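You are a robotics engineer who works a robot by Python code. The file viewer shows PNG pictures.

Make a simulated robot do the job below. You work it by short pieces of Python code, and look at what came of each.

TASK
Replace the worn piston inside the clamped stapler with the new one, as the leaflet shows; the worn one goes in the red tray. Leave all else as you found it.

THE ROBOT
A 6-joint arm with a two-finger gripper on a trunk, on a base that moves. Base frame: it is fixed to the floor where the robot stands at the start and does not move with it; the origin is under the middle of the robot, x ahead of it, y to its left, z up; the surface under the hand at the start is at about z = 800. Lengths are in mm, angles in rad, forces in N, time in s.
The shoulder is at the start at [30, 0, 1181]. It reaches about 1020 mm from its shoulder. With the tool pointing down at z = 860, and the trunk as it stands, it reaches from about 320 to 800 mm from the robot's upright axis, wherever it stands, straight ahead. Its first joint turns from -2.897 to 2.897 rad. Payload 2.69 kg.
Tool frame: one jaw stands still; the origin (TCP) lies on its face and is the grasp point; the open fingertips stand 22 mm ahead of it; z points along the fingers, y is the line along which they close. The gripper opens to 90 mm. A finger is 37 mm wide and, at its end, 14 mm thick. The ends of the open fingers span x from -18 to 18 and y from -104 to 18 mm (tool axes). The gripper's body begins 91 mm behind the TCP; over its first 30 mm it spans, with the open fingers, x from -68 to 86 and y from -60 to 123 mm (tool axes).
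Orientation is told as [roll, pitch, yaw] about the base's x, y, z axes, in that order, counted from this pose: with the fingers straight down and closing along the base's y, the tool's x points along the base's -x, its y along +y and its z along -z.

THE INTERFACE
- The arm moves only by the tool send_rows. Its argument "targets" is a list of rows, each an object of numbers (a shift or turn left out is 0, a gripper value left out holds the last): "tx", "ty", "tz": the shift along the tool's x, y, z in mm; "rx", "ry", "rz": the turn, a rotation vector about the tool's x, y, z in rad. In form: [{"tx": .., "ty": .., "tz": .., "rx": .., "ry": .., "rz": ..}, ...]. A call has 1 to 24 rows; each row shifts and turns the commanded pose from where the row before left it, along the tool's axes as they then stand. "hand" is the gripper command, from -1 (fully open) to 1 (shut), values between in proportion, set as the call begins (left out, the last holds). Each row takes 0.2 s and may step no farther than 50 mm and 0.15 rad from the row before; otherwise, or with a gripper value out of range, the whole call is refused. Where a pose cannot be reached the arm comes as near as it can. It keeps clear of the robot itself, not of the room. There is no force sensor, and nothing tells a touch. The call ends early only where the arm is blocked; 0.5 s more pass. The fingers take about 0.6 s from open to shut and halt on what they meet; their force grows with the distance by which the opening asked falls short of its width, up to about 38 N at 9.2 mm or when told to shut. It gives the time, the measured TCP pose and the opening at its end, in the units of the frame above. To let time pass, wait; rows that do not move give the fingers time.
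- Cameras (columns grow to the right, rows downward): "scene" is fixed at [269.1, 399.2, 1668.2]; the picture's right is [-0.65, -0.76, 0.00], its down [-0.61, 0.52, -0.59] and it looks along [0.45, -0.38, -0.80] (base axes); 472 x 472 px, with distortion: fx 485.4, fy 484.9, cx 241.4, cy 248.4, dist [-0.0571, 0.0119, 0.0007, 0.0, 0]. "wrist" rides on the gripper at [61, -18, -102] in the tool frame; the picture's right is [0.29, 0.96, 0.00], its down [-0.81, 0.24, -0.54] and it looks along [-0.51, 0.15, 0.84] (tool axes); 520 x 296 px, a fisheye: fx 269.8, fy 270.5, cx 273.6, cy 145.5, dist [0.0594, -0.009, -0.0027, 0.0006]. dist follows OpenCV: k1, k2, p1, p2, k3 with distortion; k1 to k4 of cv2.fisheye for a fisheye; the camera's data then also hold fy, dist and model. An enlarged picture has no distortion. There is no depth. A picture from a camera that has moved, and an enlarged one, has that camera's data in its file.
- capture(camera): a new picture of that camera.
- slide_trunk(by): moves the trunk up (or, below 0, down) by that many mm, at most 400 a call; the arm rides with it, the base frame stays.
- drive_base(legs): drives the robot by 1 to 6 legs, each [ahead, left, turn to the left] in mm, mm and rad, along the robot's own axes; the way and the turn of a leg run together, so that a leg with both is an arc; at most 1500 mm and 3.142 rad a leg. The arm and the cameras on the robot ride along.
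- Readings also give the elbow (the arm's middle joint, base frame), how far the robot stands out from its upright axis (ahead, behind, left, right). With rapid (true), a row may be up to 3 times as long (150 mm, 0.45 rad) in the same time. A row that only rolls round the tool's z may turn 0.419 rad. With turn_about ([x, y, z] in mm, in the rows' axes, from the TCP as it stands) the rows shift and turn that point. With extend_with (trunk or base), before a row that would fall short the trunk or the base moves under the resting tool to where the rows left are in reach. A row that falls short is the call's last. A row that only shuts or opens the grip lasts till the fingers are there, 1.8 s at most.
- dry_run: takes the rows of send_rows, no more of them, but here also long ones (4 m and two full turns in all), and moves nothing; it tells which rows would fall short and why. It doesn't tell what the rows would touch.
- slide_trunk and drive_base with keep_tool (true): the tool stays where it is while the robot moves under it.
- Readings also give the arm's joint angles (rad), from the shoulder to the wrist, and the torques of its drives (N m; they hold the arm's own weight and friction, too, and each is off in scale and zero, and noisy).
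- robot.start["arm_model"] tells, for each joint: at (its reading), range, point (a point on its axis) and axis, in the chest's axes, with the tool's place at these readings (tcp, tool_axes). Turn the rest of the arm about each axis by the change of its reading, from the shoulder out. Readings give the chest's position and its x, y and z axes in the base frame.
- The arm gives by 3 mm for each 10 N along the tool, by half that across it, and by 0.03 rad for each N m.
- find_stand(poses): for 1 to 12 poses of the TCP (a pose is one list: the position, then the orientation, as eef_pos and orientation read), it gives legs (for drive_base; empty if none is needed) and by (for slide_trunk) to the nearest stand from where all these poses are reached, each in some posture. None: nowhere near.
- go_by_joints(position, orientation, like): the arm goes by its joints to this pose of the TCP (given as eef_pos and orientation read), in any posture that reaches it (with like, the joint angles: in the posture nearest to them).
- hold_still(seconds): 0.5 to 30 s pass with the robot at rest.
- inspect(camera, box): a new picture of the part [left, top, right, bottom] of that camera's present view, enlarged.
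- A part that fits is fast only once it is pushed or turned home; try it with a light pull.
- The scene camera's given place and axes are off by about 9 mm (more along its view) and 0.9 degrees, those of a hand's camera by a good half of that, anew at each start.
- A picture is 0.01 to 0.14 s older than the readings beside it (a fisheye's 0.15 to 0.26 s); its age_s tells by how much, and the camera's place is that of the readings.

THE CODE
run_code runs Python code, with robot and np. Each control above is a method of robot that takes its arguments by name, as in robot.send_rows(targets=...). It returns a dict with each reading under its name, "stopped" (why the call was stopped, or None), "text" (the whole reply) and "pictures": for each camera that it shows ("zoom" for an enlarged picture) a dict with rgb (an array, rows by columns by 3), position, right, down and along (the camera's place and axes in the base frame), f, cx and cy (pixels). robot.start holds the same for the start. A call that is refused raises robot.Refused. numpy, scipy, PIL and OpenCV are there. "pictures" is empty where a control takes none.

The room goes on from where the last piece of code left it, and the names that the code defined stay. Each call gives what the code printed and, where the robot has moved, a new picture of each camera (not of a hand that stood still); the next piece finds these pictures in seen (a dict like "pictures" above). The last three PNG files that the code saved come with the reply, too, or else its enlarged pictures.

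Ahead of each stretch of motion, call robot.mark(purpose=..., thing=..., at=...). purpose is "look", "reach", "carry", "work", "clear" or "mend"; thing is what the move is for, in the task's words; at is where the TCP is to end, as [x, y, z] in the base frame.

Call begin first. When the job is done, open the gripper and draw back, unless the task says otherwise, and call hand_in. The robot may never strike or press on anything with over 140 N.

Request:
begin()

```text
The code runs in /workdir/runs/start0.
time: 0.0
eef_pos: [541.0, -58.4, 1085.3]
orientation: [-0.001, 0.001, -0.001]
gripper_width: 89.9
joint angles: [0.115, 0.412, 0.0, 1.861, 0.0, 0.867, -0.115]
joint torques: [1.48, -20.29, -0.13, -9.67, -0.01, 0.08, 0.08]
elbow: [228.8, -21.8, 1534.4]
trunk travel left (down, up): [-250.0, 290.0]
robot x, y, heading: [1.5, -0.7, 0.003]
stands out: [620.0, 270.0, 270.0, 270.0]
chest position: [3.0, -0.5, 1182.0]
chest axes: [[1.0, 0.0, -0.0029], [0.0, 1.0, 0.0003], [0.0029, -0.0003, 1.0]]
at 0 s; pictures: scene, wrist
```

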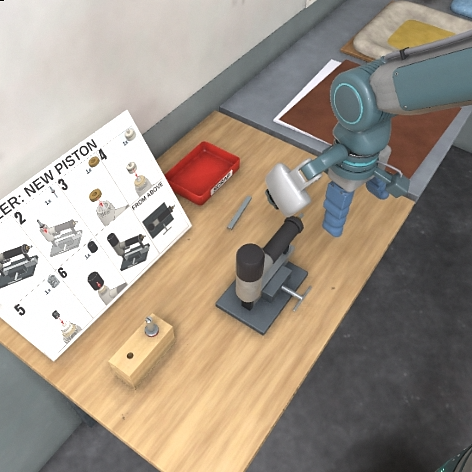

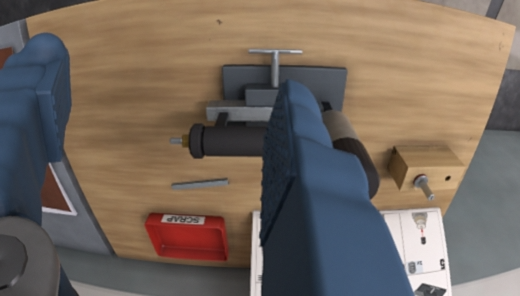

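```python
from PIL import Image
import cv2
print(robot.start.keys())
print(robot.start['arm_model'])
def save(p,name,scale=1):
    im=Image.fromarray(p['rgb'])
    if scale!=1: im=im.resize((int(im.width*scale),int(im.height*scale)),Image.LANCZOS)
    im.save(name)
r=robot.inspect(camera='scene',box=[0,100,200,370]); print(r['text']); save(r['pictures']['zoom'],'a.png')
print({k:v for k,v in r['pictures']['zoom'].items() if k!='rgb'}, r['pictures']['zoom']['rgb'].shape)
r=robot.inspect(camera='scene',box=[200,190,330,340]); save(r['pictures']['zoom'],'b.png')
r=robot.inspect(camera='scene',box=[95,300,185,395]); save(r['pictures']['zoom'],'c.png')
```

```text
dict_keys(['stopped', 'text', 'time', 'eef_pos', 'orientation', 'gripper_width', 'joint angles', 'joint torques', 'elbow', 'trunk travel left (down, up)', 'robot x, y, heading', 'stands out', 'chest position', 'chest axes', 'pictures', 'arm_model'])
{'at': [0.11432, 0.41277, 0.0, 1.85965, 0.00017, 0.86743, -0.11449], 'range': [[-2.86234, 2.86234], [-1.46608, 2.05949], [0.0, 0.0], [0.03491, 2.56563], [-2.86234, 2.86234], [-2.00713, 2.00713], [-3.00197, 3.00197]], 'point': [[27.1, 0.3, -172.4], [26.6, 0.4, 0.8], [74.8, -5.2, 112.4], [223.2, -22.2, 357.0], [339.6, -35.6, 310.2], [533.3, -57.9, 146.5], [533.6, -57.9, 76.5]], 'axis': [[0.0029, -0.0003, -1.0], [0.1142, 0.9935, 0.0], [0.0, 0.0, 0.0], [0.1142, 0.9935, 0.0], [0.7607, -0.0874, -0.6432], [0.1143, 0.9935, 0.0002], [0.0047, -0.0004, -1.0]], 'slides': [False, False, False, False, False, False, False], 'tcp': [534.4, -58.0, -91.5], 'tool_axes': [[-1.0, -0.0001, -0.0047], [-0.0001, 1.0, -0.0004], [0.0047, -0.0004, -1.0]]}
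1.71 times; it has an f, cx and cy of its own
{'position': array([ 269.1,  399.2, 1668.2]), 'right': array([-0.6455, -0.7638,  0.    ]), 'down': array([-0.6139,  0.5188, -0.595 ]), 'along': array([ 0.4545, -0.3841, -0.8037]), 'f': 832.1, 'cx': 438.7, 'cy': 259.7, 'age_s': 0.071} (472, 472, 3)
at 0 s; pictures: a.png, b.png, c.png
```

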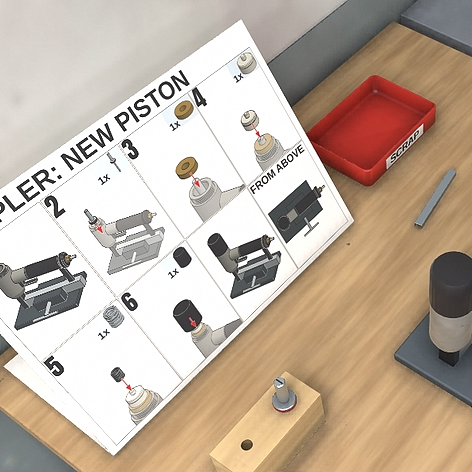

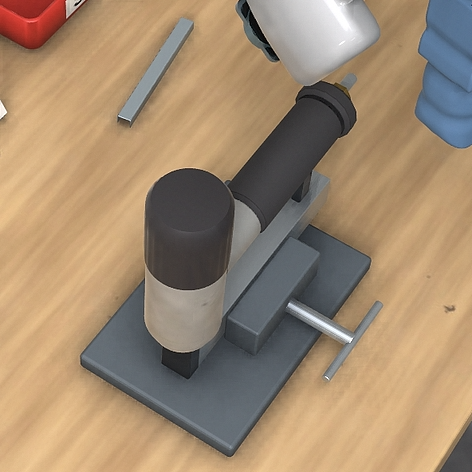

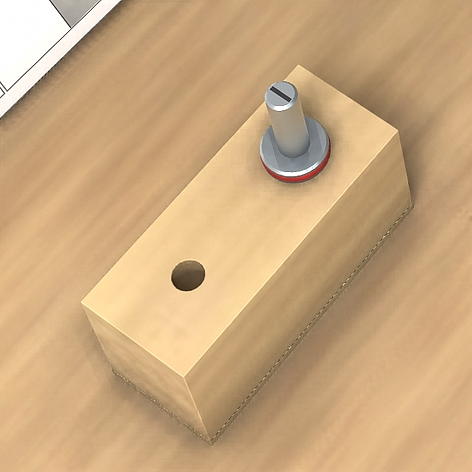

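```python
def zoom(cam,box,name,scale=2):
    r=robot.inspect(camera=cam,box=box); p=r['pictures']['zoom']; save(p,name,scale); return p
z1=zoom('scene',[0,175,80,255],'a.png')
z2=zoom('scene',[70,120,150,230],'b.png')
z3=zoom('scene',[10,255,110,360],'c.png')
```

```text
at 0 s; pictures: a.png, b.png, c.png
```

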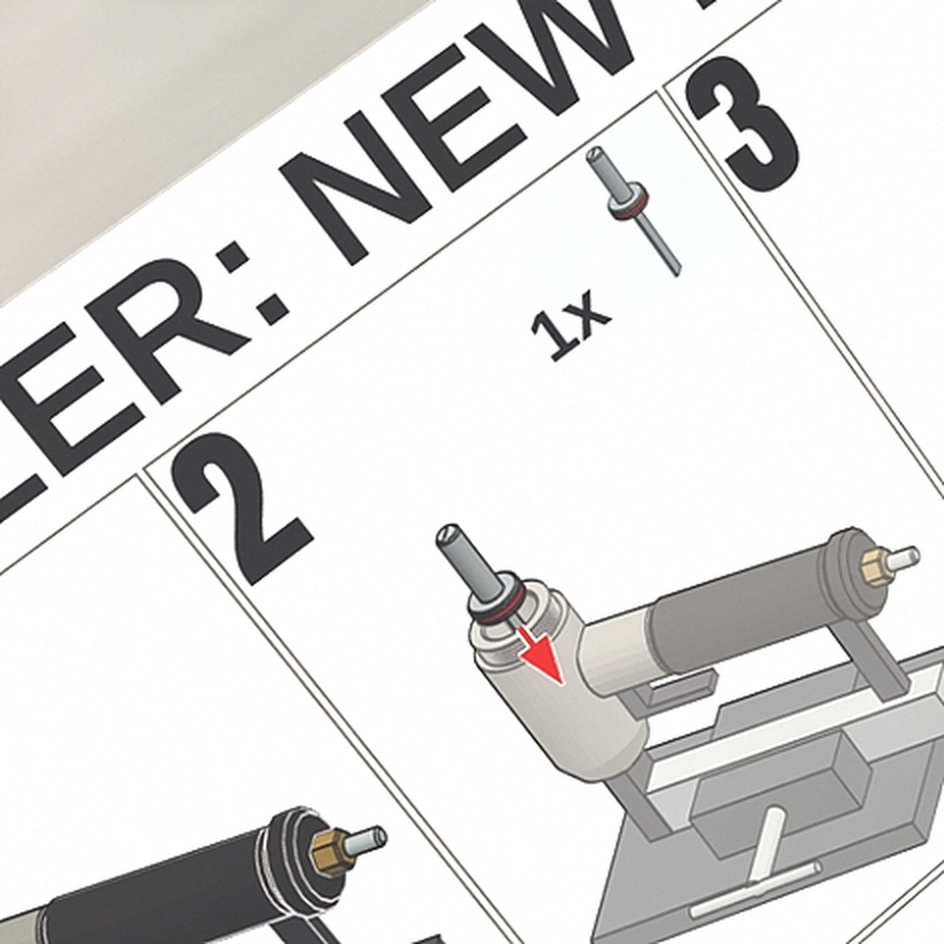

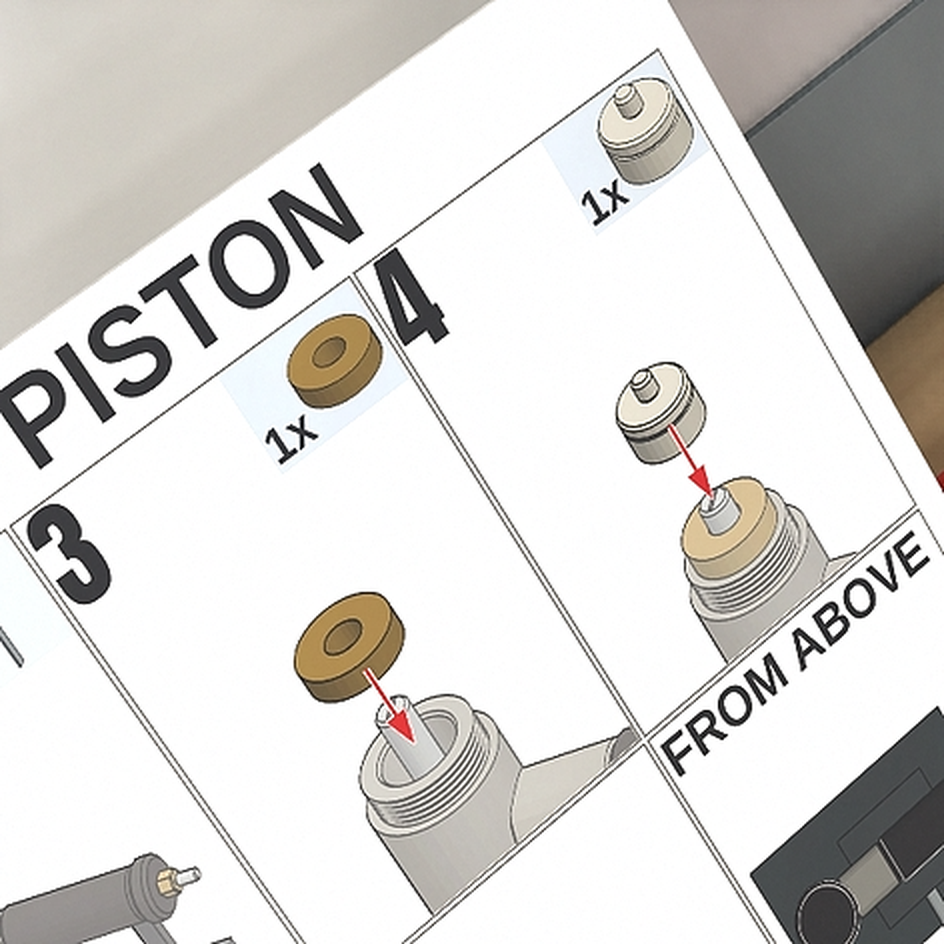

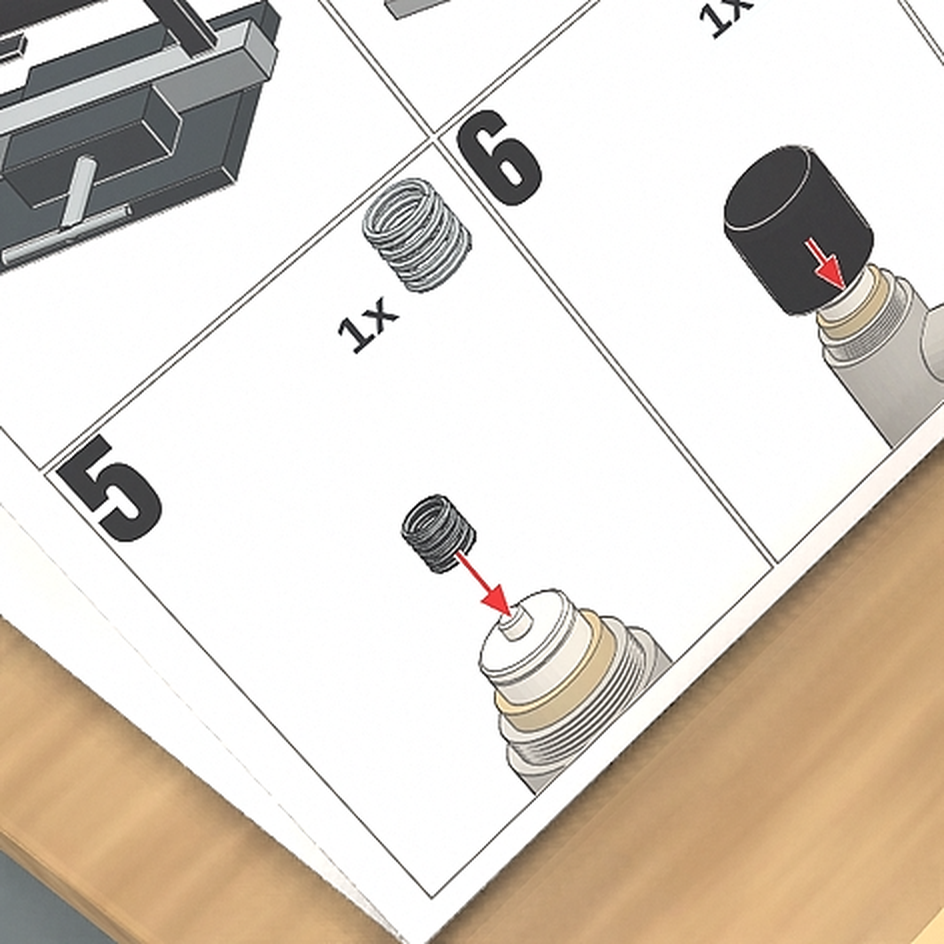

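```python
z1=zoom('scene',[0,220,80,300],'a.png')
z2=zoom('scene',[105,190,190,275],'b.png')
z3=zoom('scene',[70,225,150,305],'c.png')
```

```text
at 0 s; pictures: a.png, b.png, c.png
```

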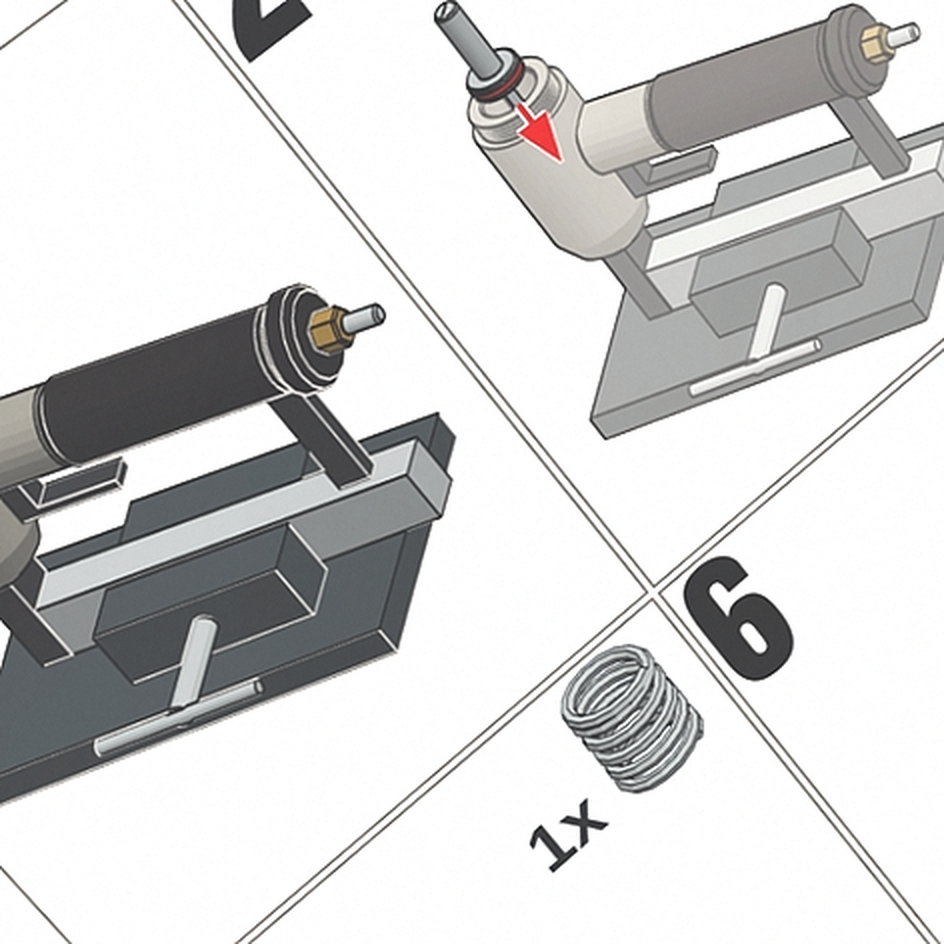

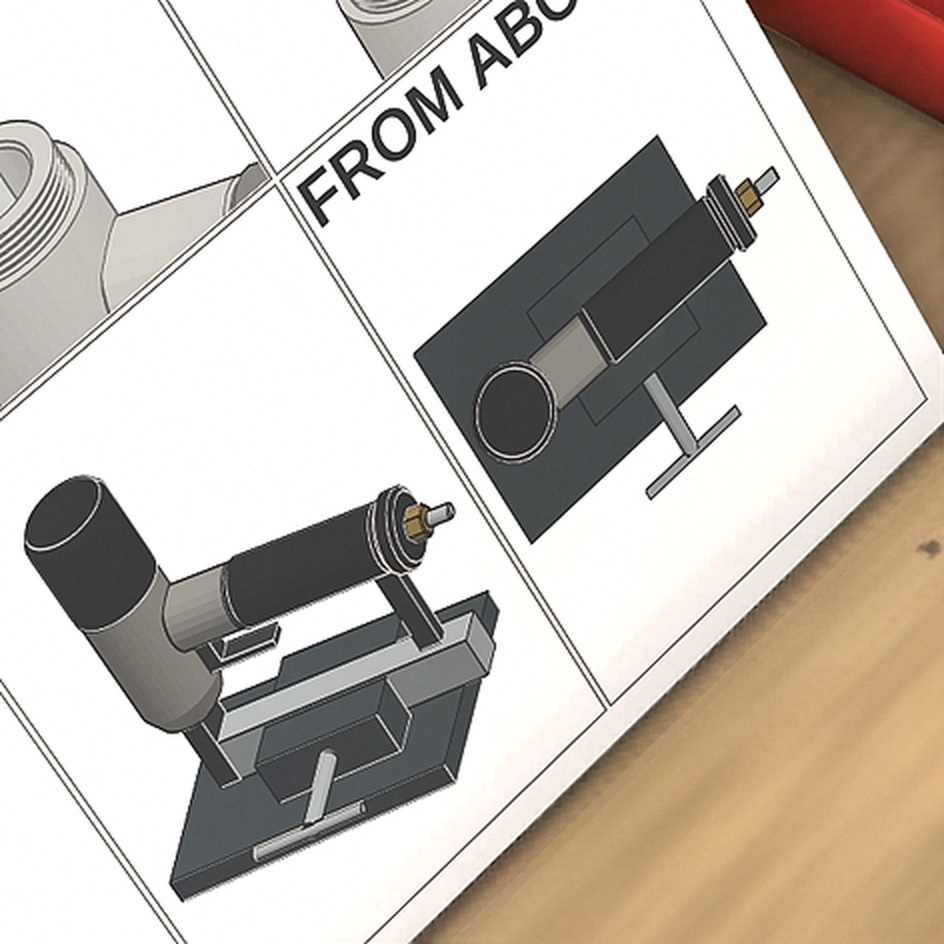

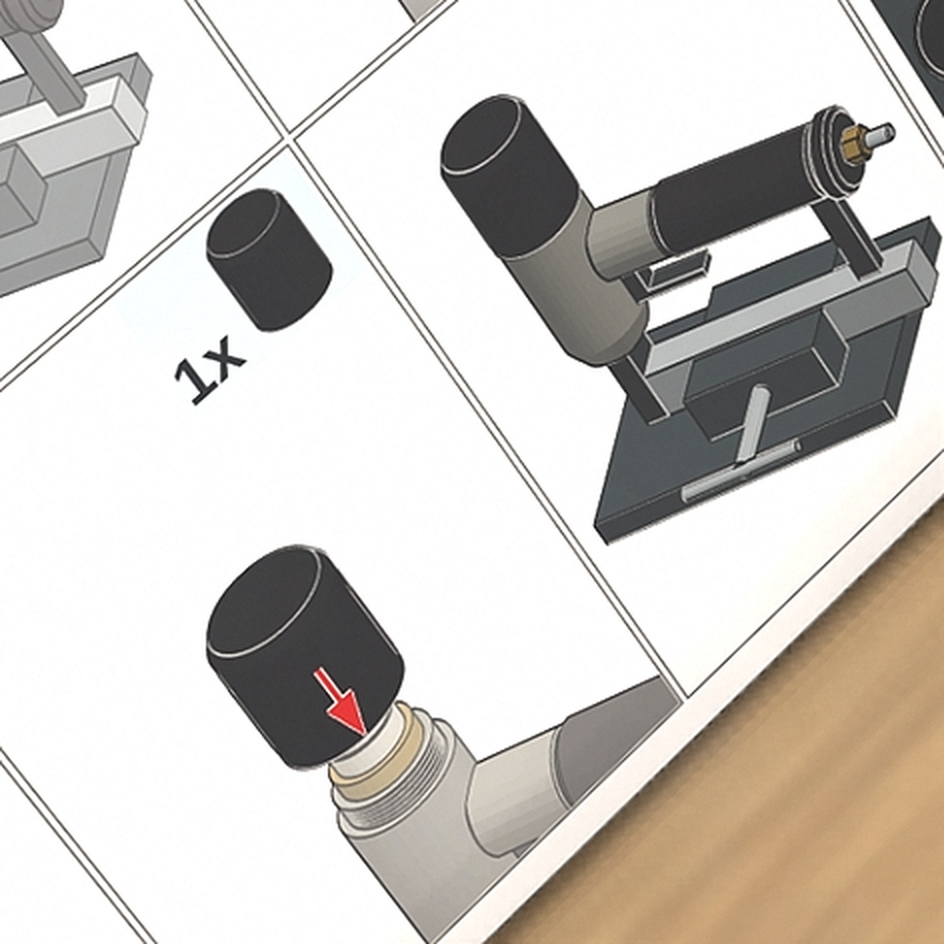

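```python
w1=zoom('wrist',[370,120,490,220],'a.png')
w2=zoom('wrist',[290,60,400,210],'b.png')
w3=zoom('wrist',[130,40,290,270],'c.png')
for w in (w1,w2,w3): print({k:v for k,v in w.items() if k!='rgb'}, w['rgb'].shape)
print({k:v for k,v in robot.start['pictures']['wrist'].items() if k!='rgb'})
print({k:v for k,v in robot.start['pictures']['scene'].items() if k!='rgb'})
```

```text
{'position': array([ 480.4,  -77.8, 1188.7]), 'right': array([-0.2879,  0.9577,  0.0019]), 'down': array([0.8098, 0.2423, 0.5344]), 'along': array([ 0.5113,  0.1554, -0.8452]), 'f': 811.2, 'cx': -301.3, 'cy': 165.9, 'age_s': 0.189} (520, 520, 3)
{'position': array([ 480.4,  -77.8, 1188.7]), 'right': array([-0.2879,  0.9577,  0.0019]), 'down': array([0.8098, 0.2423, 0.5344]), 'along': array([ 0.5113,  0.1554, -0.8452]), 'f': 858.8, 'cx': 12.7, 'cy': 297.9, 'age_s': 0.189} (520, 520, 3)
{'position': array([ 480.4,  -77.8, 1188.7]), 'right': array([-0.2879,  0.9577,  0.0019]), 'down': array([0.8098, 0.2423, 0.5344]), 'along': array([ 0.5113,  0.1554, -0.8452]), 'f': 530.5, 'cx': 406.9, 'cy': 235.6, 'age_s': 0.189} (520, 520, 3)
{'position': array([ 480.4,  -77.8, 1188.7]), 'right': array([-0.2879,  0.9577,  0.0019]), 'down': array([0.8098, 0.2423, 0.5344]), 'along': array([ 0.5113,  0.1554, -0.8452]), 'f': 269.8, 'cx': 273.6, 'cy': 145.5, 'fy': 270.5, 'dist': array([ 0.0594, -0.009 , -0.0027,  0.0006]), 'model': 'fisheye', 'age_s': 0.189}
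{'position': array([ 269.1,  399.2, 1668.2]), 'right': array([-0.6455, -0.7638,  0.    ]), 'down': array([-0.6139,  0.5188, -0.595 ]), 'along': array([ 0.4545, -0.3841, -0.8037]), 'f': 485.4, 'cx': 241.4, 'cy': 248.4, 'fy': 484.9, 'dist': array([-0.0571,  0.0119,  0.0007,  0.    ,  0.    ]), 'model': 'radial', 'age_s': 0.071}
at 0 s; pictures: a.png, b.png, c.png
```

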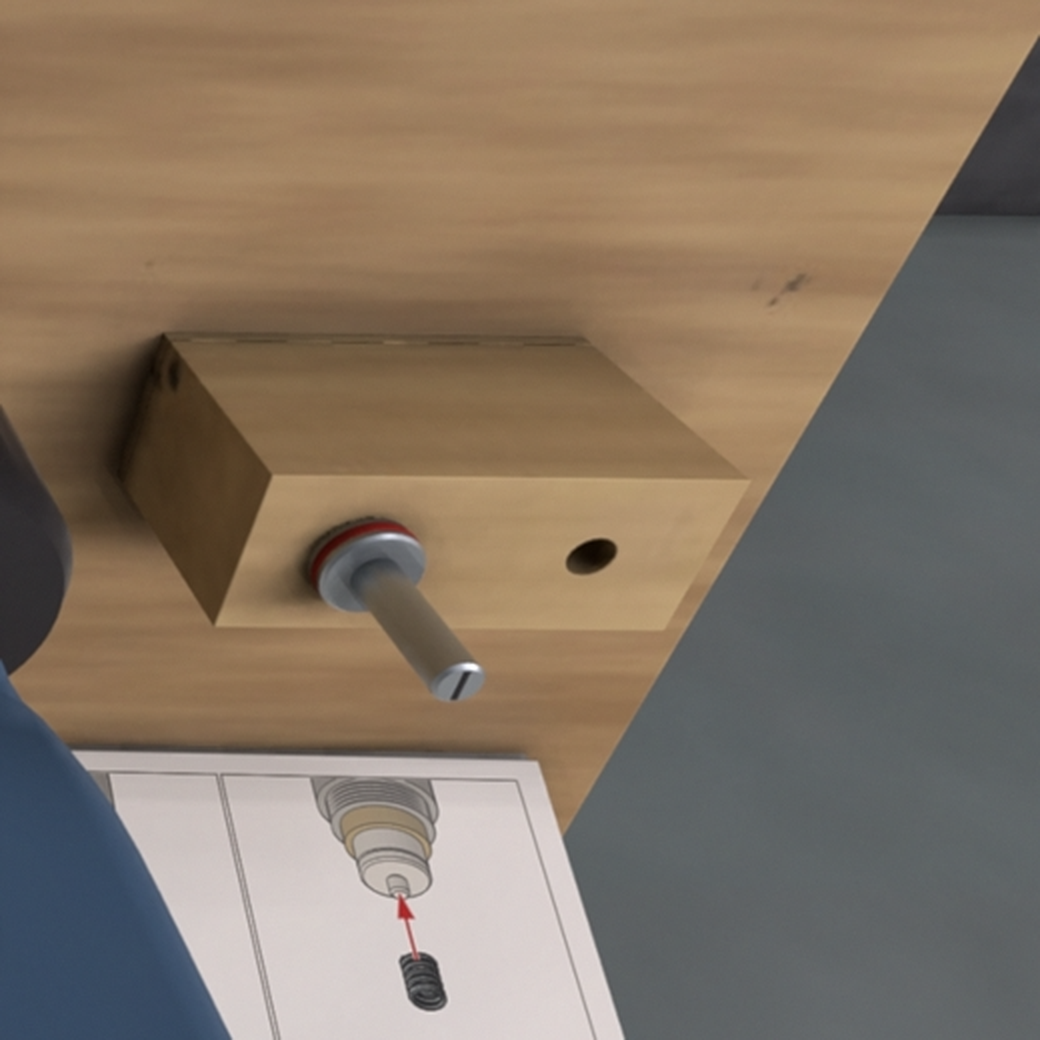

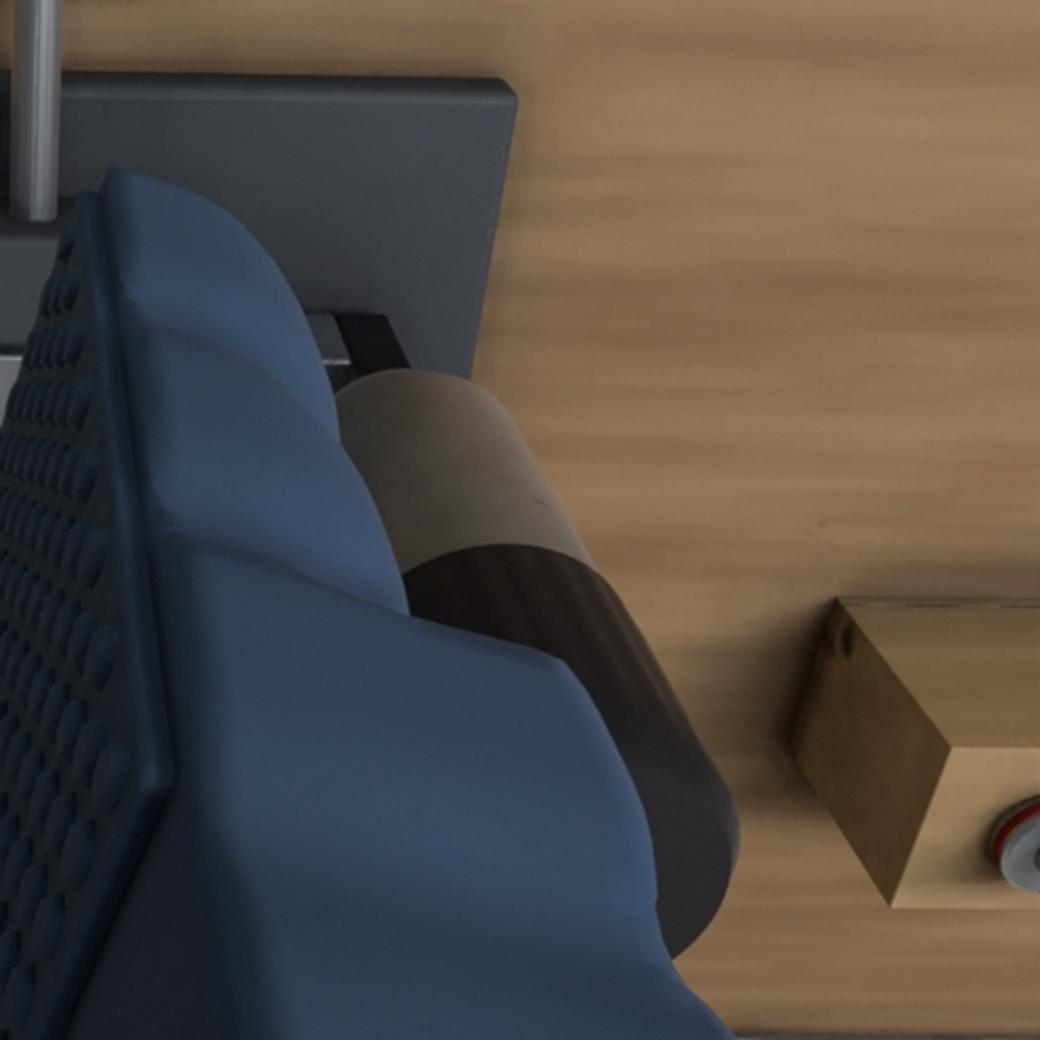

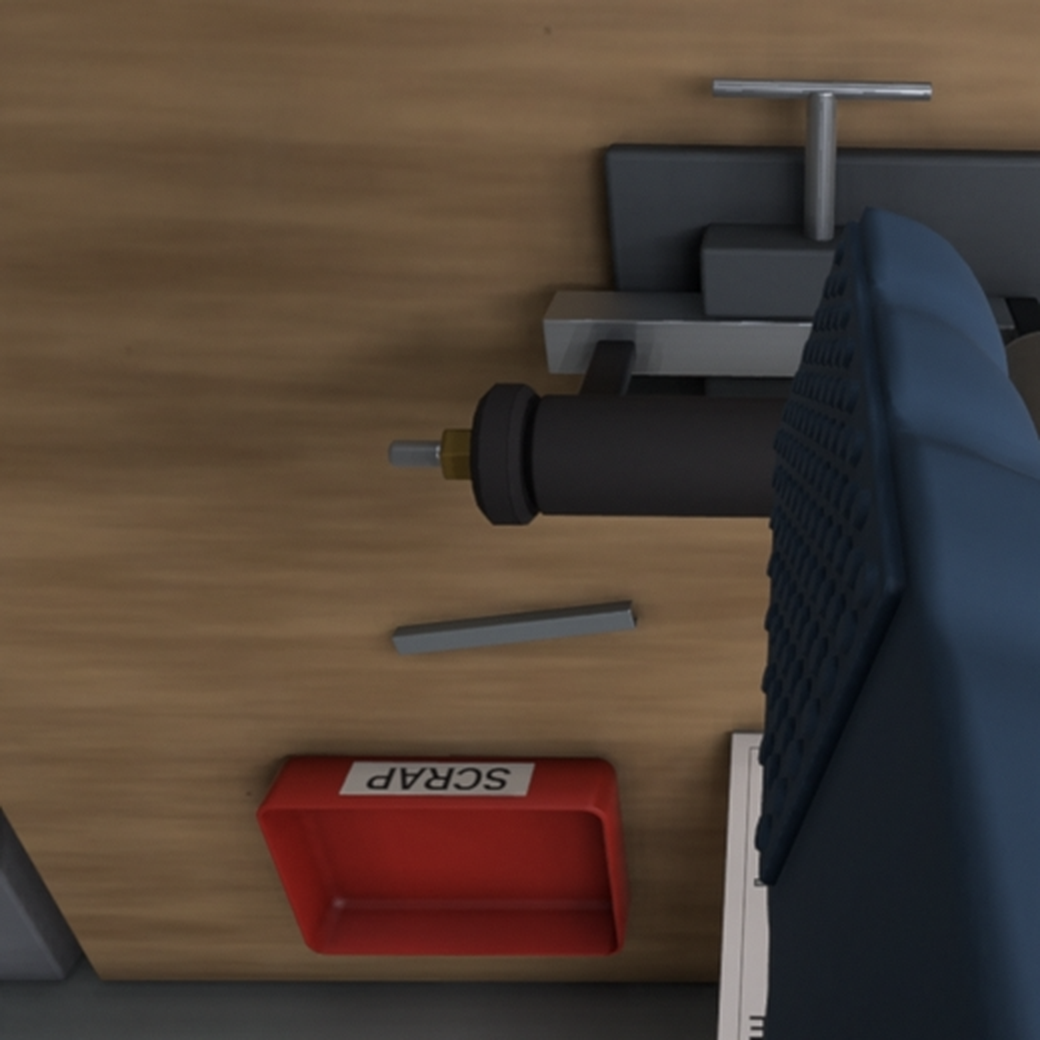

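```python
from scipy.spatial.transform import Rotation as Rot
from scipy.optimize import least_squares
np.set_printoptions(precision=2,suppress=True,linewidth=150)
def ray(p,u,v,s=1):
    u=(u+0.5)/s-0.5; v=(v+0.5)/s-0.5
    d=p['along']+p['right']*(u-p['cx'])/p['f']+p['down']*(v-p['cy'])/p['f']
    return np.array(p['position'],float), d/np.linalg.norm(d)
def tri(*rays):
    A=np.zeros((3,3));b=np.zeros(3)
    for o,d in rays:
        M=np.eye(3)-np.outer(d,d);A+=M;b+=M@o
    x=np.linalg.solve(A,b)
    return x,[round(float(np.linalg.norm(np.cross(x-o,d))),1) for o,d in rays]
def onz(r,z):
    o,d=r; return o+d*(z-o[2])/d[2]
sB=robot.inspect(camera='scene',box=[200,190,330,340])['pictures']['zoom']
sC=robot.inspect(camera='scene',box=[95,300,185,395])['pictures']['zoom']
pairs0={'blk1':(sC,(398,129),w1,(272,475)),'blk2':(sC,(300,65),w1,(215,626)),'blk3':(sC,(185,376),w1,(750,479)),'blk4':(sC,(81,302),w1,(667,630)),
'hole':(sC,(188,275),w1,(591,556)),'ptop':(sC,(281,95),w1,(459,683)),'blkb1':(sC,(414,205),w1,(163,335)),'blkb3':(sC,(211,445),w1,(585,339)),
'T1':(sB,(379,303),w3,(714,88)),'T2':(sB,(328,378),w3,(931,92)),'nip':(sB,(354,77),w3,(390,454)),'strip':(sB,(124,120),w3,(634,612)),'plate1':(sB,(371,260),w3,(607,152)),'plate2':(sB,(232,446),w2,(516,97))}
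for k,(a,ua,b,ub) in pairs0.items():
    print(k,*tri(ray(a,*ua),ray(b,*ub,s=2)))
sD=zoom('scene',[225,235,275,315],'a.png')
sE=zoom('scene',[155,130,255,235],'b.png')
sF=zoom('scene',[135,305,170,345],'c.png')
```

```text
blk1 [672.32 224.02 843.94] [6.2, 6.2]
blk2 [721.65 237.4  844.7 ] [4.3, 4.3]
blk3 [635.38 340.14 851.46] [8.1, 8.1]
blk4 [684.62 354.35 852.11] [6.9, 6.9]
hole [669.4  318.69 849.84] [7.1, 7.1]
ptop [686.57 259.81 895.94] [5.0, 5.0]
blkb1 [673.96 223.72 773.18] [7.2, 7.2]
blkb3 [637.34 341.86 780.63] [9.0, 9.0]
T1 [592.42 -84.47 761.92] [11.1, 11.1]
T2 [565.54  -6.48 782.45] [10.9, 10.9]
nip [ 731.33 -172.48  830.8 ] [4.9, 4.9]
strip [862.49 -62.8  741.28] [2.6, 2.6]
plate1 [ 638.52 -124.8   725.22] [8.8, 8.8]
plate2 [571.34  73.28 776.21] [11.1, 11.1]
at 0 s; pictures: a.png, b.png, c.png
```

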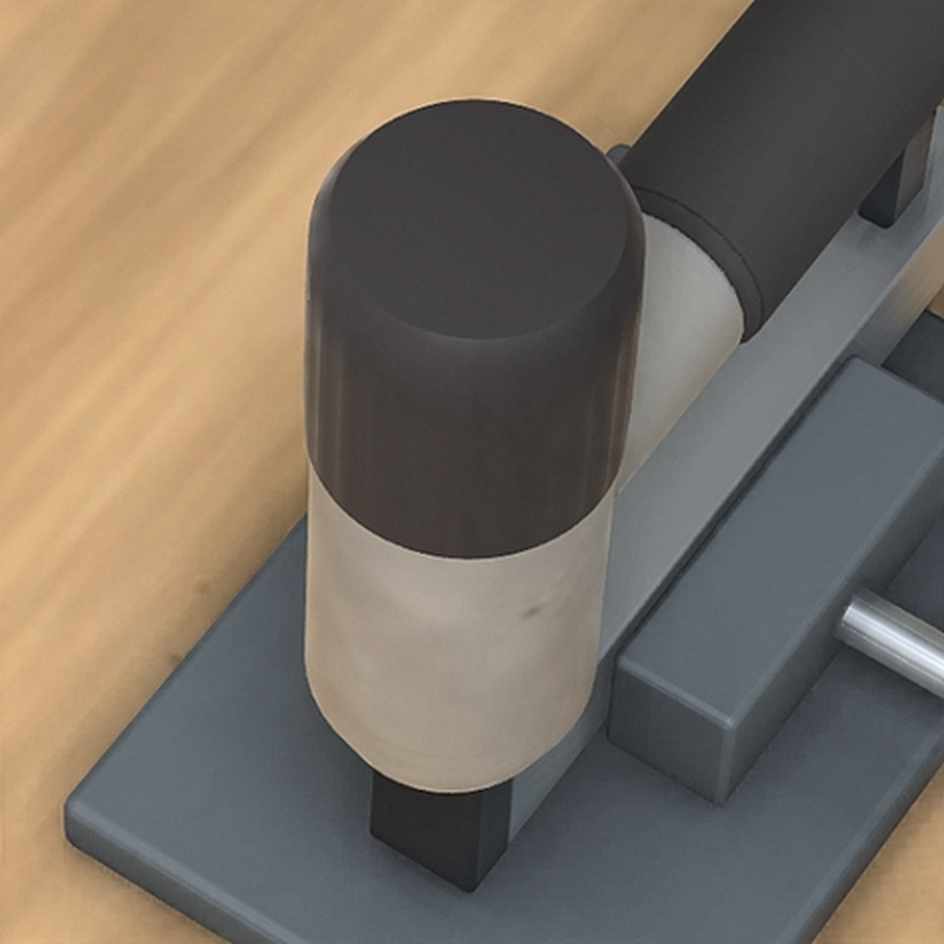

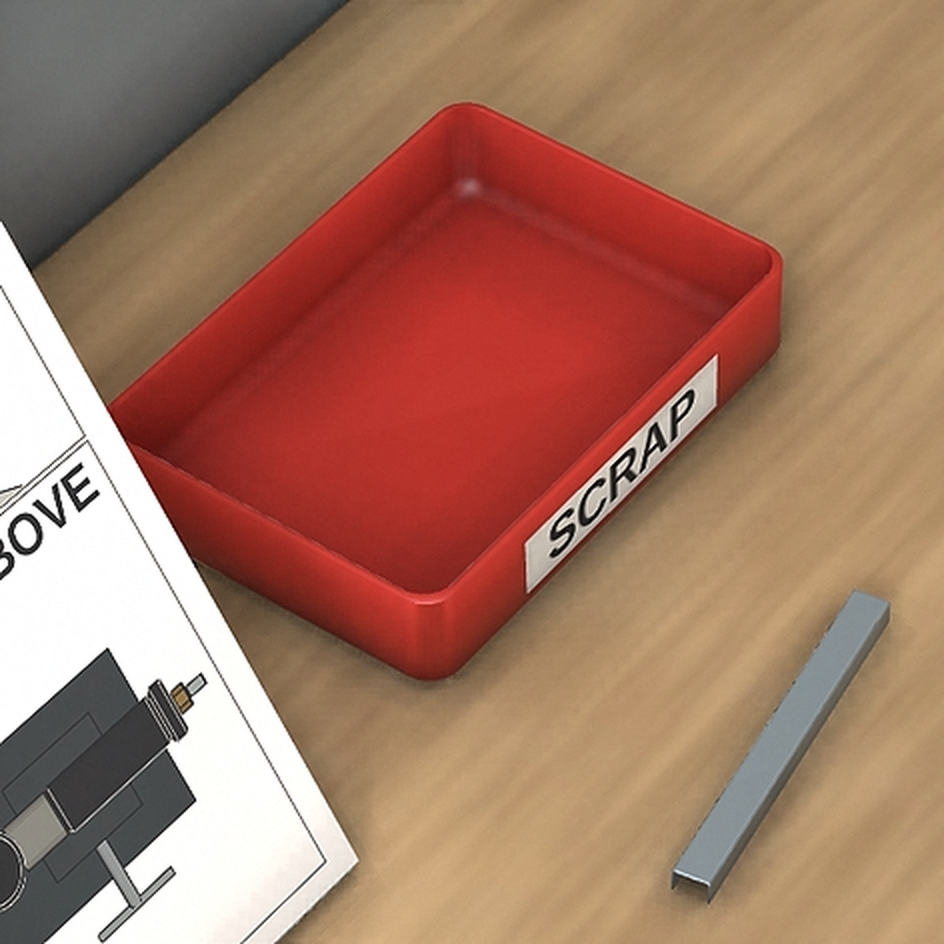

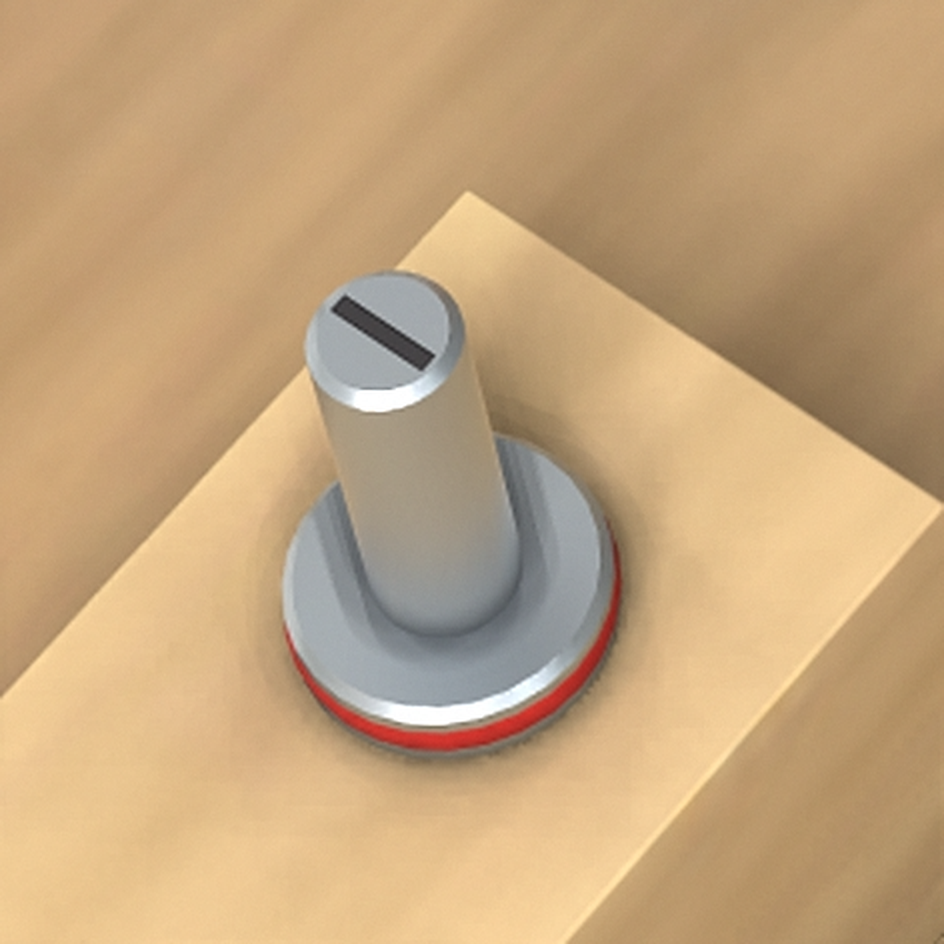

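```python
def R_of(o): # tool axes in base
    return Rot.from_euler('xyz',o).as_matrix()@np.diag([-1,1,-1.])
st=robot.start
print(st['eef_pos'],st['orientation'])
R0=R_of(st['orientation']);P0=np.array(st['eef_pos'])
pw=st['pictures']['wrist']
Cw=np.stack([pw['right'],pw['down'],pw['along']],1)
print(R0.T@(pw['position']-P0), (R0.T@Cw).T.round(4).tolist())
# camera correction: rotation about camera axes (rad) and shift in camera axes (mm)
def cam(p,c):
    C=np.stack([p['right'],p['down'],p['along']],1)
    U,_,Vt=np.linalg.svd(C);C=U@Vt
    return np.array(p['position'])+C@c[3:6], C@Rot.from_rotvec(c[:3]).as_matrix()
def is_scene(p): return abs(p['position'][2]-1668.2)<0.5
CAL={'s':np.zeros(6),'w':np.zeros(6)}
def cc(p,cal=None):
    cal=cal or CAL
    return cam(p,cal['s'] if is_scene(p) else cal['w'])
def proj(p,X,cal=None,s=1):
    o,C=cc(p,cal); q=(np.asarray(X)-o)@C
    uv=np.stack([p['cx']+p['f']*q[...,0]/q[...,2],p['cy']+p['f']*q[...,1]/q[...,2]],-1)
    return (uv+0.5)*s-0.5
def ray(p,u,v,s=1,cal=None):
    u=(u+0.5)/s-0.5; v=(v+0.5)/s-0.5
    o,C=cc(p,cal); d=C@np.array([(u-p['cx'])/p['f'],(v-p['cy'])/p['f'],1.]); return o,d/np.linalg.norm(d)
OBS=[]
def add(name,p,u,v,s=2,sig=1.0): OBS.append((name,{k:x for k,x in p.items() if k!='rgb'},np.array([(u+.5)/s-.5,(v+.5)/s-.5]),sig))
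for k,(a,ua,b,ub) in pairs0.items():
    sg=2.5 if k in('nip','strip','plate1','plate2','T1','T2','blkb1','blkb3') else 1
    add(k,a,*ua,s=1,sig=sg); add(k,b,*ub,sig=sg)
add('lab1',sE,719,354);add('lab1',w3,339,795)
add('lab2',sE,525,541);add('lab2',w3,528,796)
add('lab3',sE,527,593);add('lab3',w3,534,764)
add('lab4',sE,716,406);add('lab4',w3,354,762)
add('leaf1',sE,358,861);add('leaf1',w3,732,733)
def solve(extra=None,verbose=True,tablez=(800,3)):
    names=sorted({o[0] for o in OBS})
    X0=np.array([tri(*[ray(o[1],*o[2]) for o in OBS if o[0]==n])[0] for n in names])
    def f(x):
        cal={'s':x[:6],'w':x[6:12]};P=dict(zip(names,x[13:].reshape(-1,3)))
        r=[(proj(p,P[n],cal)-uv)/sg for n,p,uv,sg in OBS]
        r.append(x[:3]/0.011);r.append(x[3:6]/np.array([6,6,10]));r.append(x[6:9]/0.006);r.append(x[9:12]/np.array([3,3,5]))
        r.append([(x[12]-tablez[0])/tablez[1]])
        if extra: r.append(extra(P,x[12]))
        return np.concatenate(r)
    s=least_squares(f,np.r_[CAL['s'],CAL['w'],800,X0.ravel()],x_scale='jac',loss='soft_l1',f_scale=1.5)
    x=s.x;CAL['s']=x[:6];CAL['w']=x[6:12];P=dict(zip(names,x[13:].reshape(-1,3)))
    if verbose:
        print('scene',x[:3]*57.3,x[3:6],'wrist',x[6:9]*57.3,x[9:12],'table',x[12],'cost',s.cost)
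        for n in names: print(n,P[n],[ (proj(p,P[n])-uv).round(1).tolist() for m,p,uv,sg in OBS if m==n])
    return P
def extra(P,tz):
    r=[(P['blk1'][2]-P[k][2])/0.2 for k in('blk2','blk3','blk4','hole')]
    r+=list((P['blk1']-P['blkb1'])[:2]/0.7)+list((P['blk3']-P['blkb3'])[:2]/0.7)
    r+=[(P[k][2]-tz)/1. for k in('blkb1','blkb3')]+[(P['leaf1'][2]-tz)/2,(P['T1'][2]-P['T2'][2])/1,(P['plate1'][2]-P['plate2'][2])/1,(P['lab1'][2]-P['lab2'][2])/.3]
    return np.array(r)
PT=solve(extra)
```

```text
[541.0, -58.4, 1085.3] [-0.001, 0.001, -0.001]
[  60.68  -19.56 -103.32] [[0.2889, 0.9574, -0.0026], [-0.809, 0.2426, -0.5355], [-0.512, 0.1568, 0.8445]]
scene [ 0.55  1.28 -0.92] [  7.75  -0.66 -11.14] wrist [0.14 0.15 0.42] [0.51 0.49 7.31] table 800.5915756190474 cost 8.682554747045987
T1 [566.37 -82.1  830.58] [[0.7, -0.0], [0.3, 0.5]]
T2 [547.46 -15.68 830.62] [[-0.6, -0.1], [-0.2, -0.6]]
blk1 [655.34 201.32 865.24] [[0.3, 0.3], [-0.2, 0.4]]
blk2 [702.34 214.45 865.24] [[-0.2, -0.4], [0.2, -0.7]]
blk3 [623.25 316.3  865.23] [[-0.0, 0.0], [0.2, 0.1]]
blk4 [670.81 330.11 865.28] [[-0.2, 0.2], [-0.4, -0.3]]
blkb1 [655.26 201.05 800.56] [[-1.2, 0.3], [0.3, 0.1]]
blkb3 [623.23 316.5  800.35] [[0.7, -1.2], [0.7, -0.1]]
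hole [655.28 294.68 865.22] [[0.2, -0.0], [0.2, 0.4]]
lab1 [ 938.92 -179.    828.41] [[0.1, -0.3], [0.4, -0.2]]
lab2 [915.61 -91.66 828.41] [[-0.1, 0.4], [-0.5, 0.4]]
lab3 [916.85 -92.72 806.65] [[-0.0, -0.1], [0.1, -0.1]]
lab4 [ 941.01 -179.92  805.94] [[0.0, -0.1], [0.1, -0.1]]
leaf1 [872.55  -1.63 802.05] [[-0.2, 0.1], [-0.4, -0.4]]
nip [ 672.54 -147.29  916.62] [[-0.2, -0.6], [0.3, -0.5]]
plate1 [ 600.95 -112.45  814.24] [[0.7, -0.6], [0.8, 0.3]]
plate2 [555.21  57.55 814.34] [[0.3, 1.0], [-0.4, 0.5]]
ptop [671.39 236.94 910.71] [[0.0, 0.0], [-0.0, 0.0]]
strip [810.35 -63.93 803.05] [[0.2, 1.1], [-0.7, 1.2]]
at 0 s; pictures: none, as the robot has not moved
```

```python
def circ_res(p,pts,c,r,s=2,cal=None):
    return np.array([np.linalg.norm(onz(ray(p,u,v,s,cal),c[2])[:2]-c[:2])-r for u,v in pts])
def sil_res(p,pts,c,r,s=2,cal=None):
    out=[]
    for u,v in pts:
        o,d=ray(p,u,v,s,cal); d2=d[:2]/np.linalg.norm(d[:2]); w=np.asarray(c[:2])-o[:2]
        out.append(abs(w[0]*d2[1]-w[1]*d2[0])-r)
    return np.array(out)
def f(x):
    cx,cy,r,zt,rt,zb=x
    return np.r_[circ_res(sD,[(329,222),(478,339),(626,215),(478,99),(380,312),(580,304)],np.array([cx,cy,zt]),rt),
      circ_res(sD,[(470,559),(380,536),(560,537),(330,494)],np.array([cx,cy,zb]),r),
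      circ_res(w2,[(500,544),(420,565),(570,555)],np.array([cx,cy,zb]),r),
      sil_res(sD,[(307,300),(306,450),(305,650),(642,280),(629,440),(601,650)],[cx,cy],r),
      sil_res(w2,[(520,430),(594,570),(660,678),(715,770)],[cx,cy],r)]
s=least_squares(f,[630,40,28,990,25,930]);print(s.x,s.fun)
CAP0=s.x
def f(x):
    cx,cy,r,zt,R,zh=x
    return np.r_[sil_res(sF,[(320,400),(360,570),(470,360),(515,530)],[cx,cy],r),
     circ_res(sF,[(290,590),(440,707),(600,570),(520,445)],np.array([cx,cy,zh]),R),
     sil_res(w1,[(375,618),(425,675),(420,592),(465,650)],[cx,cy],r),
     circ_res(w1,[(320,580),(355,611),(423,565),(375,538)],np.array([cx,cy,zh]),R)]
s=least_squares(f,[671,237,7,910,14,873]);print(s.x,s.fun)
a=onz(ray(sF,339,303,2),910.7);b=onz(ray(sF,429,363,2),910.7);print(a,b,np.degrees(np.arctan2(*(a-b)[1::-1])))
for k in [(465,105),(779,260),(430,598),(110,425)]: print(onz(ray(sE,*k,2),830))
for a,b in [('plate1','plate2'),('blk1','blk3'),('T1','T2')]:
    d=PT[b]-PT[a];print(np.degrees(np.arctan2(d[1],d[0])))
d=np.r_[CAP0[:2],0]-PT['nip'];print(np.degrees(np.arctan2(d[1],d[0])))
sc=robot.inspect(camera='scene',box=[0,90,400,472])['pictures']['zoom']; save(sc,'a.png',2)
```

```text
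[620.42  46.23  24.73 998.67  22.02 944.28] [ 0.34 -0.04 -0.37  0.12  0.85 -0.89 -0.05 -0.13  0.23 -0.   -0.02 -0.3   0.55  0.45 -0.14 -1.05  0.06  0.8   0.1  -0.17 -0.77  0.02  0.43]
[ 671.55  236.89    5.73 2358.06   12.16  872.35] [ 0.09  0.52  0.02  0.25 -0.1  -0.48 -0.08  0.05  0.07 -1.1   0.25 -0.09  0.66  0.12 -0.08 -0.09]
[676.02 237.98 910.7 ] [667.42 235.59 910.7 ] 15.507432397041446
[1064.65 -186.06  830.  ]
[ 956.38 -215.56  830.  ]
[913.9  -58.33 830.  ]
[1020.3   -29.26  830.  ]
105.05766601436108
105.58975761936348
105.89024537642801
105.07270190133887
at 0 s; pictures: a.png
```

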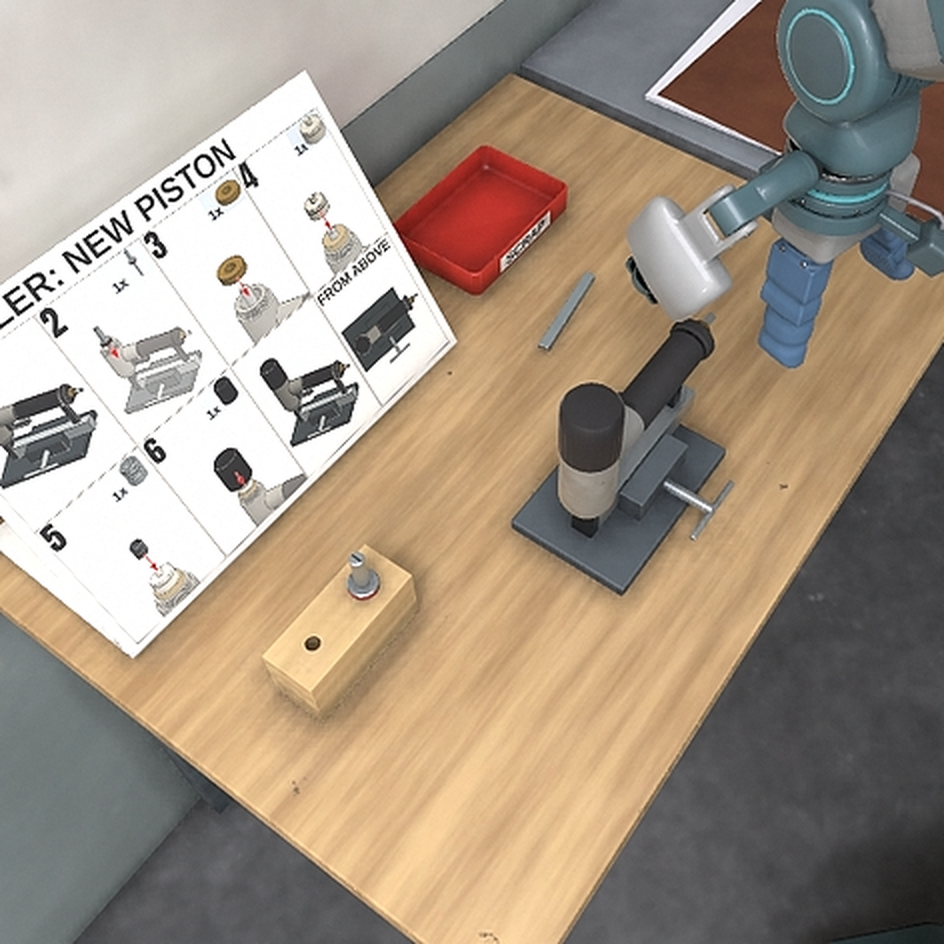

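```python
def tiles(camname='wrist',n=104):
    W,H=(520,296) if camname=='wrist' else (472,472)
    out=[]
    nx=int(np.ceil(W/n));ny=int(np.ceil(H/n))
    for j in range(ny):
        for i in range(nx):
            x=int(round(i*(W-n)/(nx-1)));y=int(round(j*(H-n)/(ny-1)))
            out.append(robot.inspect(camera=camname,box=[x,y,x+n,y+n])['pictures']['zoom'])
    return out
def ortho(ts,z,x0,x1,y0,y1,res=0.5,cal=None):
    # picture: up = +x, right = -y
    xs=np.arange(x1,x0,-res);ys=np.arange(y1,y0,-res)
    X=np.stack(list(np.meshgrid(xs,ys,indexing='ij'))+[np.full((len(xs),len(ys)),float(z))],-1)
    out=np.zeros(X.shape,np.uint8);best=np.full(X.shape[:2],0.)
    for p in ts:
        o,C=cc(p,cal);dep=(X-o)@C[:,2]
        uv=proj(p,X,cal).astype(np.float32);h,w=p['rgb'].shape[:2]
        m=np.minimum(np.minimum(uv[...,0],w-1-uv[...,0]),np.minimum(uv[...,1],h-1-uv[...,1]));m[dep<=0]=-1
        sel=m>best
        if sel.any():
            im=cv2.remap(p['rgb'],uv[...,0],uv[...,1],cv2.INTER_LINEAR);out[sel]=im[sel];best[sel]=m[sel]
    return out
import time as _t
t0=_t.time();VIEWS={'v0':tiles()};SC0=tiles('scene',95);print(_t.time()-t0)
Image.fromarray(ortho(VIEWS['v0'],800.6,400,1100,-300,450,0.75)).save('a.png')
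Image.fromarray(ortho(SC0,800.6,300,1100,-300,550,0.85)).save('b.png')
zoom('scene',[255,130,425,250],'c.png')
# commanded pose bookkeeping
CMD={'p':np.array(st['eef_pos'],float),'R':R_of([0,0,0])}
LOG=[]
def Ry(yaw,pitch=0,roll=0): return R_of([roll,pitch,yaw])
def rows_for(poses,p=None,R=None):
    p=CMD['p'].copy() if p is None else p;R=CMD['R'].copy() if R is None else R;rows=[]
    for q,Q in poses:
        t=R.T@(q-p);w=Rot.from_matrix(R.T@Q).as_rotvec()
        rows.append(dict(tx=float(t[0]),ty=float(t[1]),tz=float(t[2]),rx=float(w[0]),ry=float(w[1]),rz=float(w[2])));p=q;R=Q
    return rows
def show(r):
    print('t',r['time'],'pos',r['eef_pos'],'ori',r['orientation'],'w',r['gripper_width'],'stopped',r['stopped'])
    print('   cmd',CMD['p'],'err',np.array(r['eef_pos'])-CMD['p'],'roterr',(Rot.from_matrix(R_of(r['orientation'])@CMD['R'].T).as_rotvec()*1000).round(1),'q',r['joint angles'],'tq',r['joint torques'])
print(robot.dry_run(targets=rows_for([(np.array([620,46,1060.])+Ry(-y)[:,1]*33,Ry(-y)) for y in(0.9,1.8,2.6)]+[(np.array([620,46,990.])+Ry(y)[:,1]*25,Ry(y)) for y in np.linspace(-2.6,2.8,10)]))['text'])
```

```text
40.152796506881714
every row is in reach
at 0 s; pictures: scene, wrist, a.png, b.png, c.png
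```

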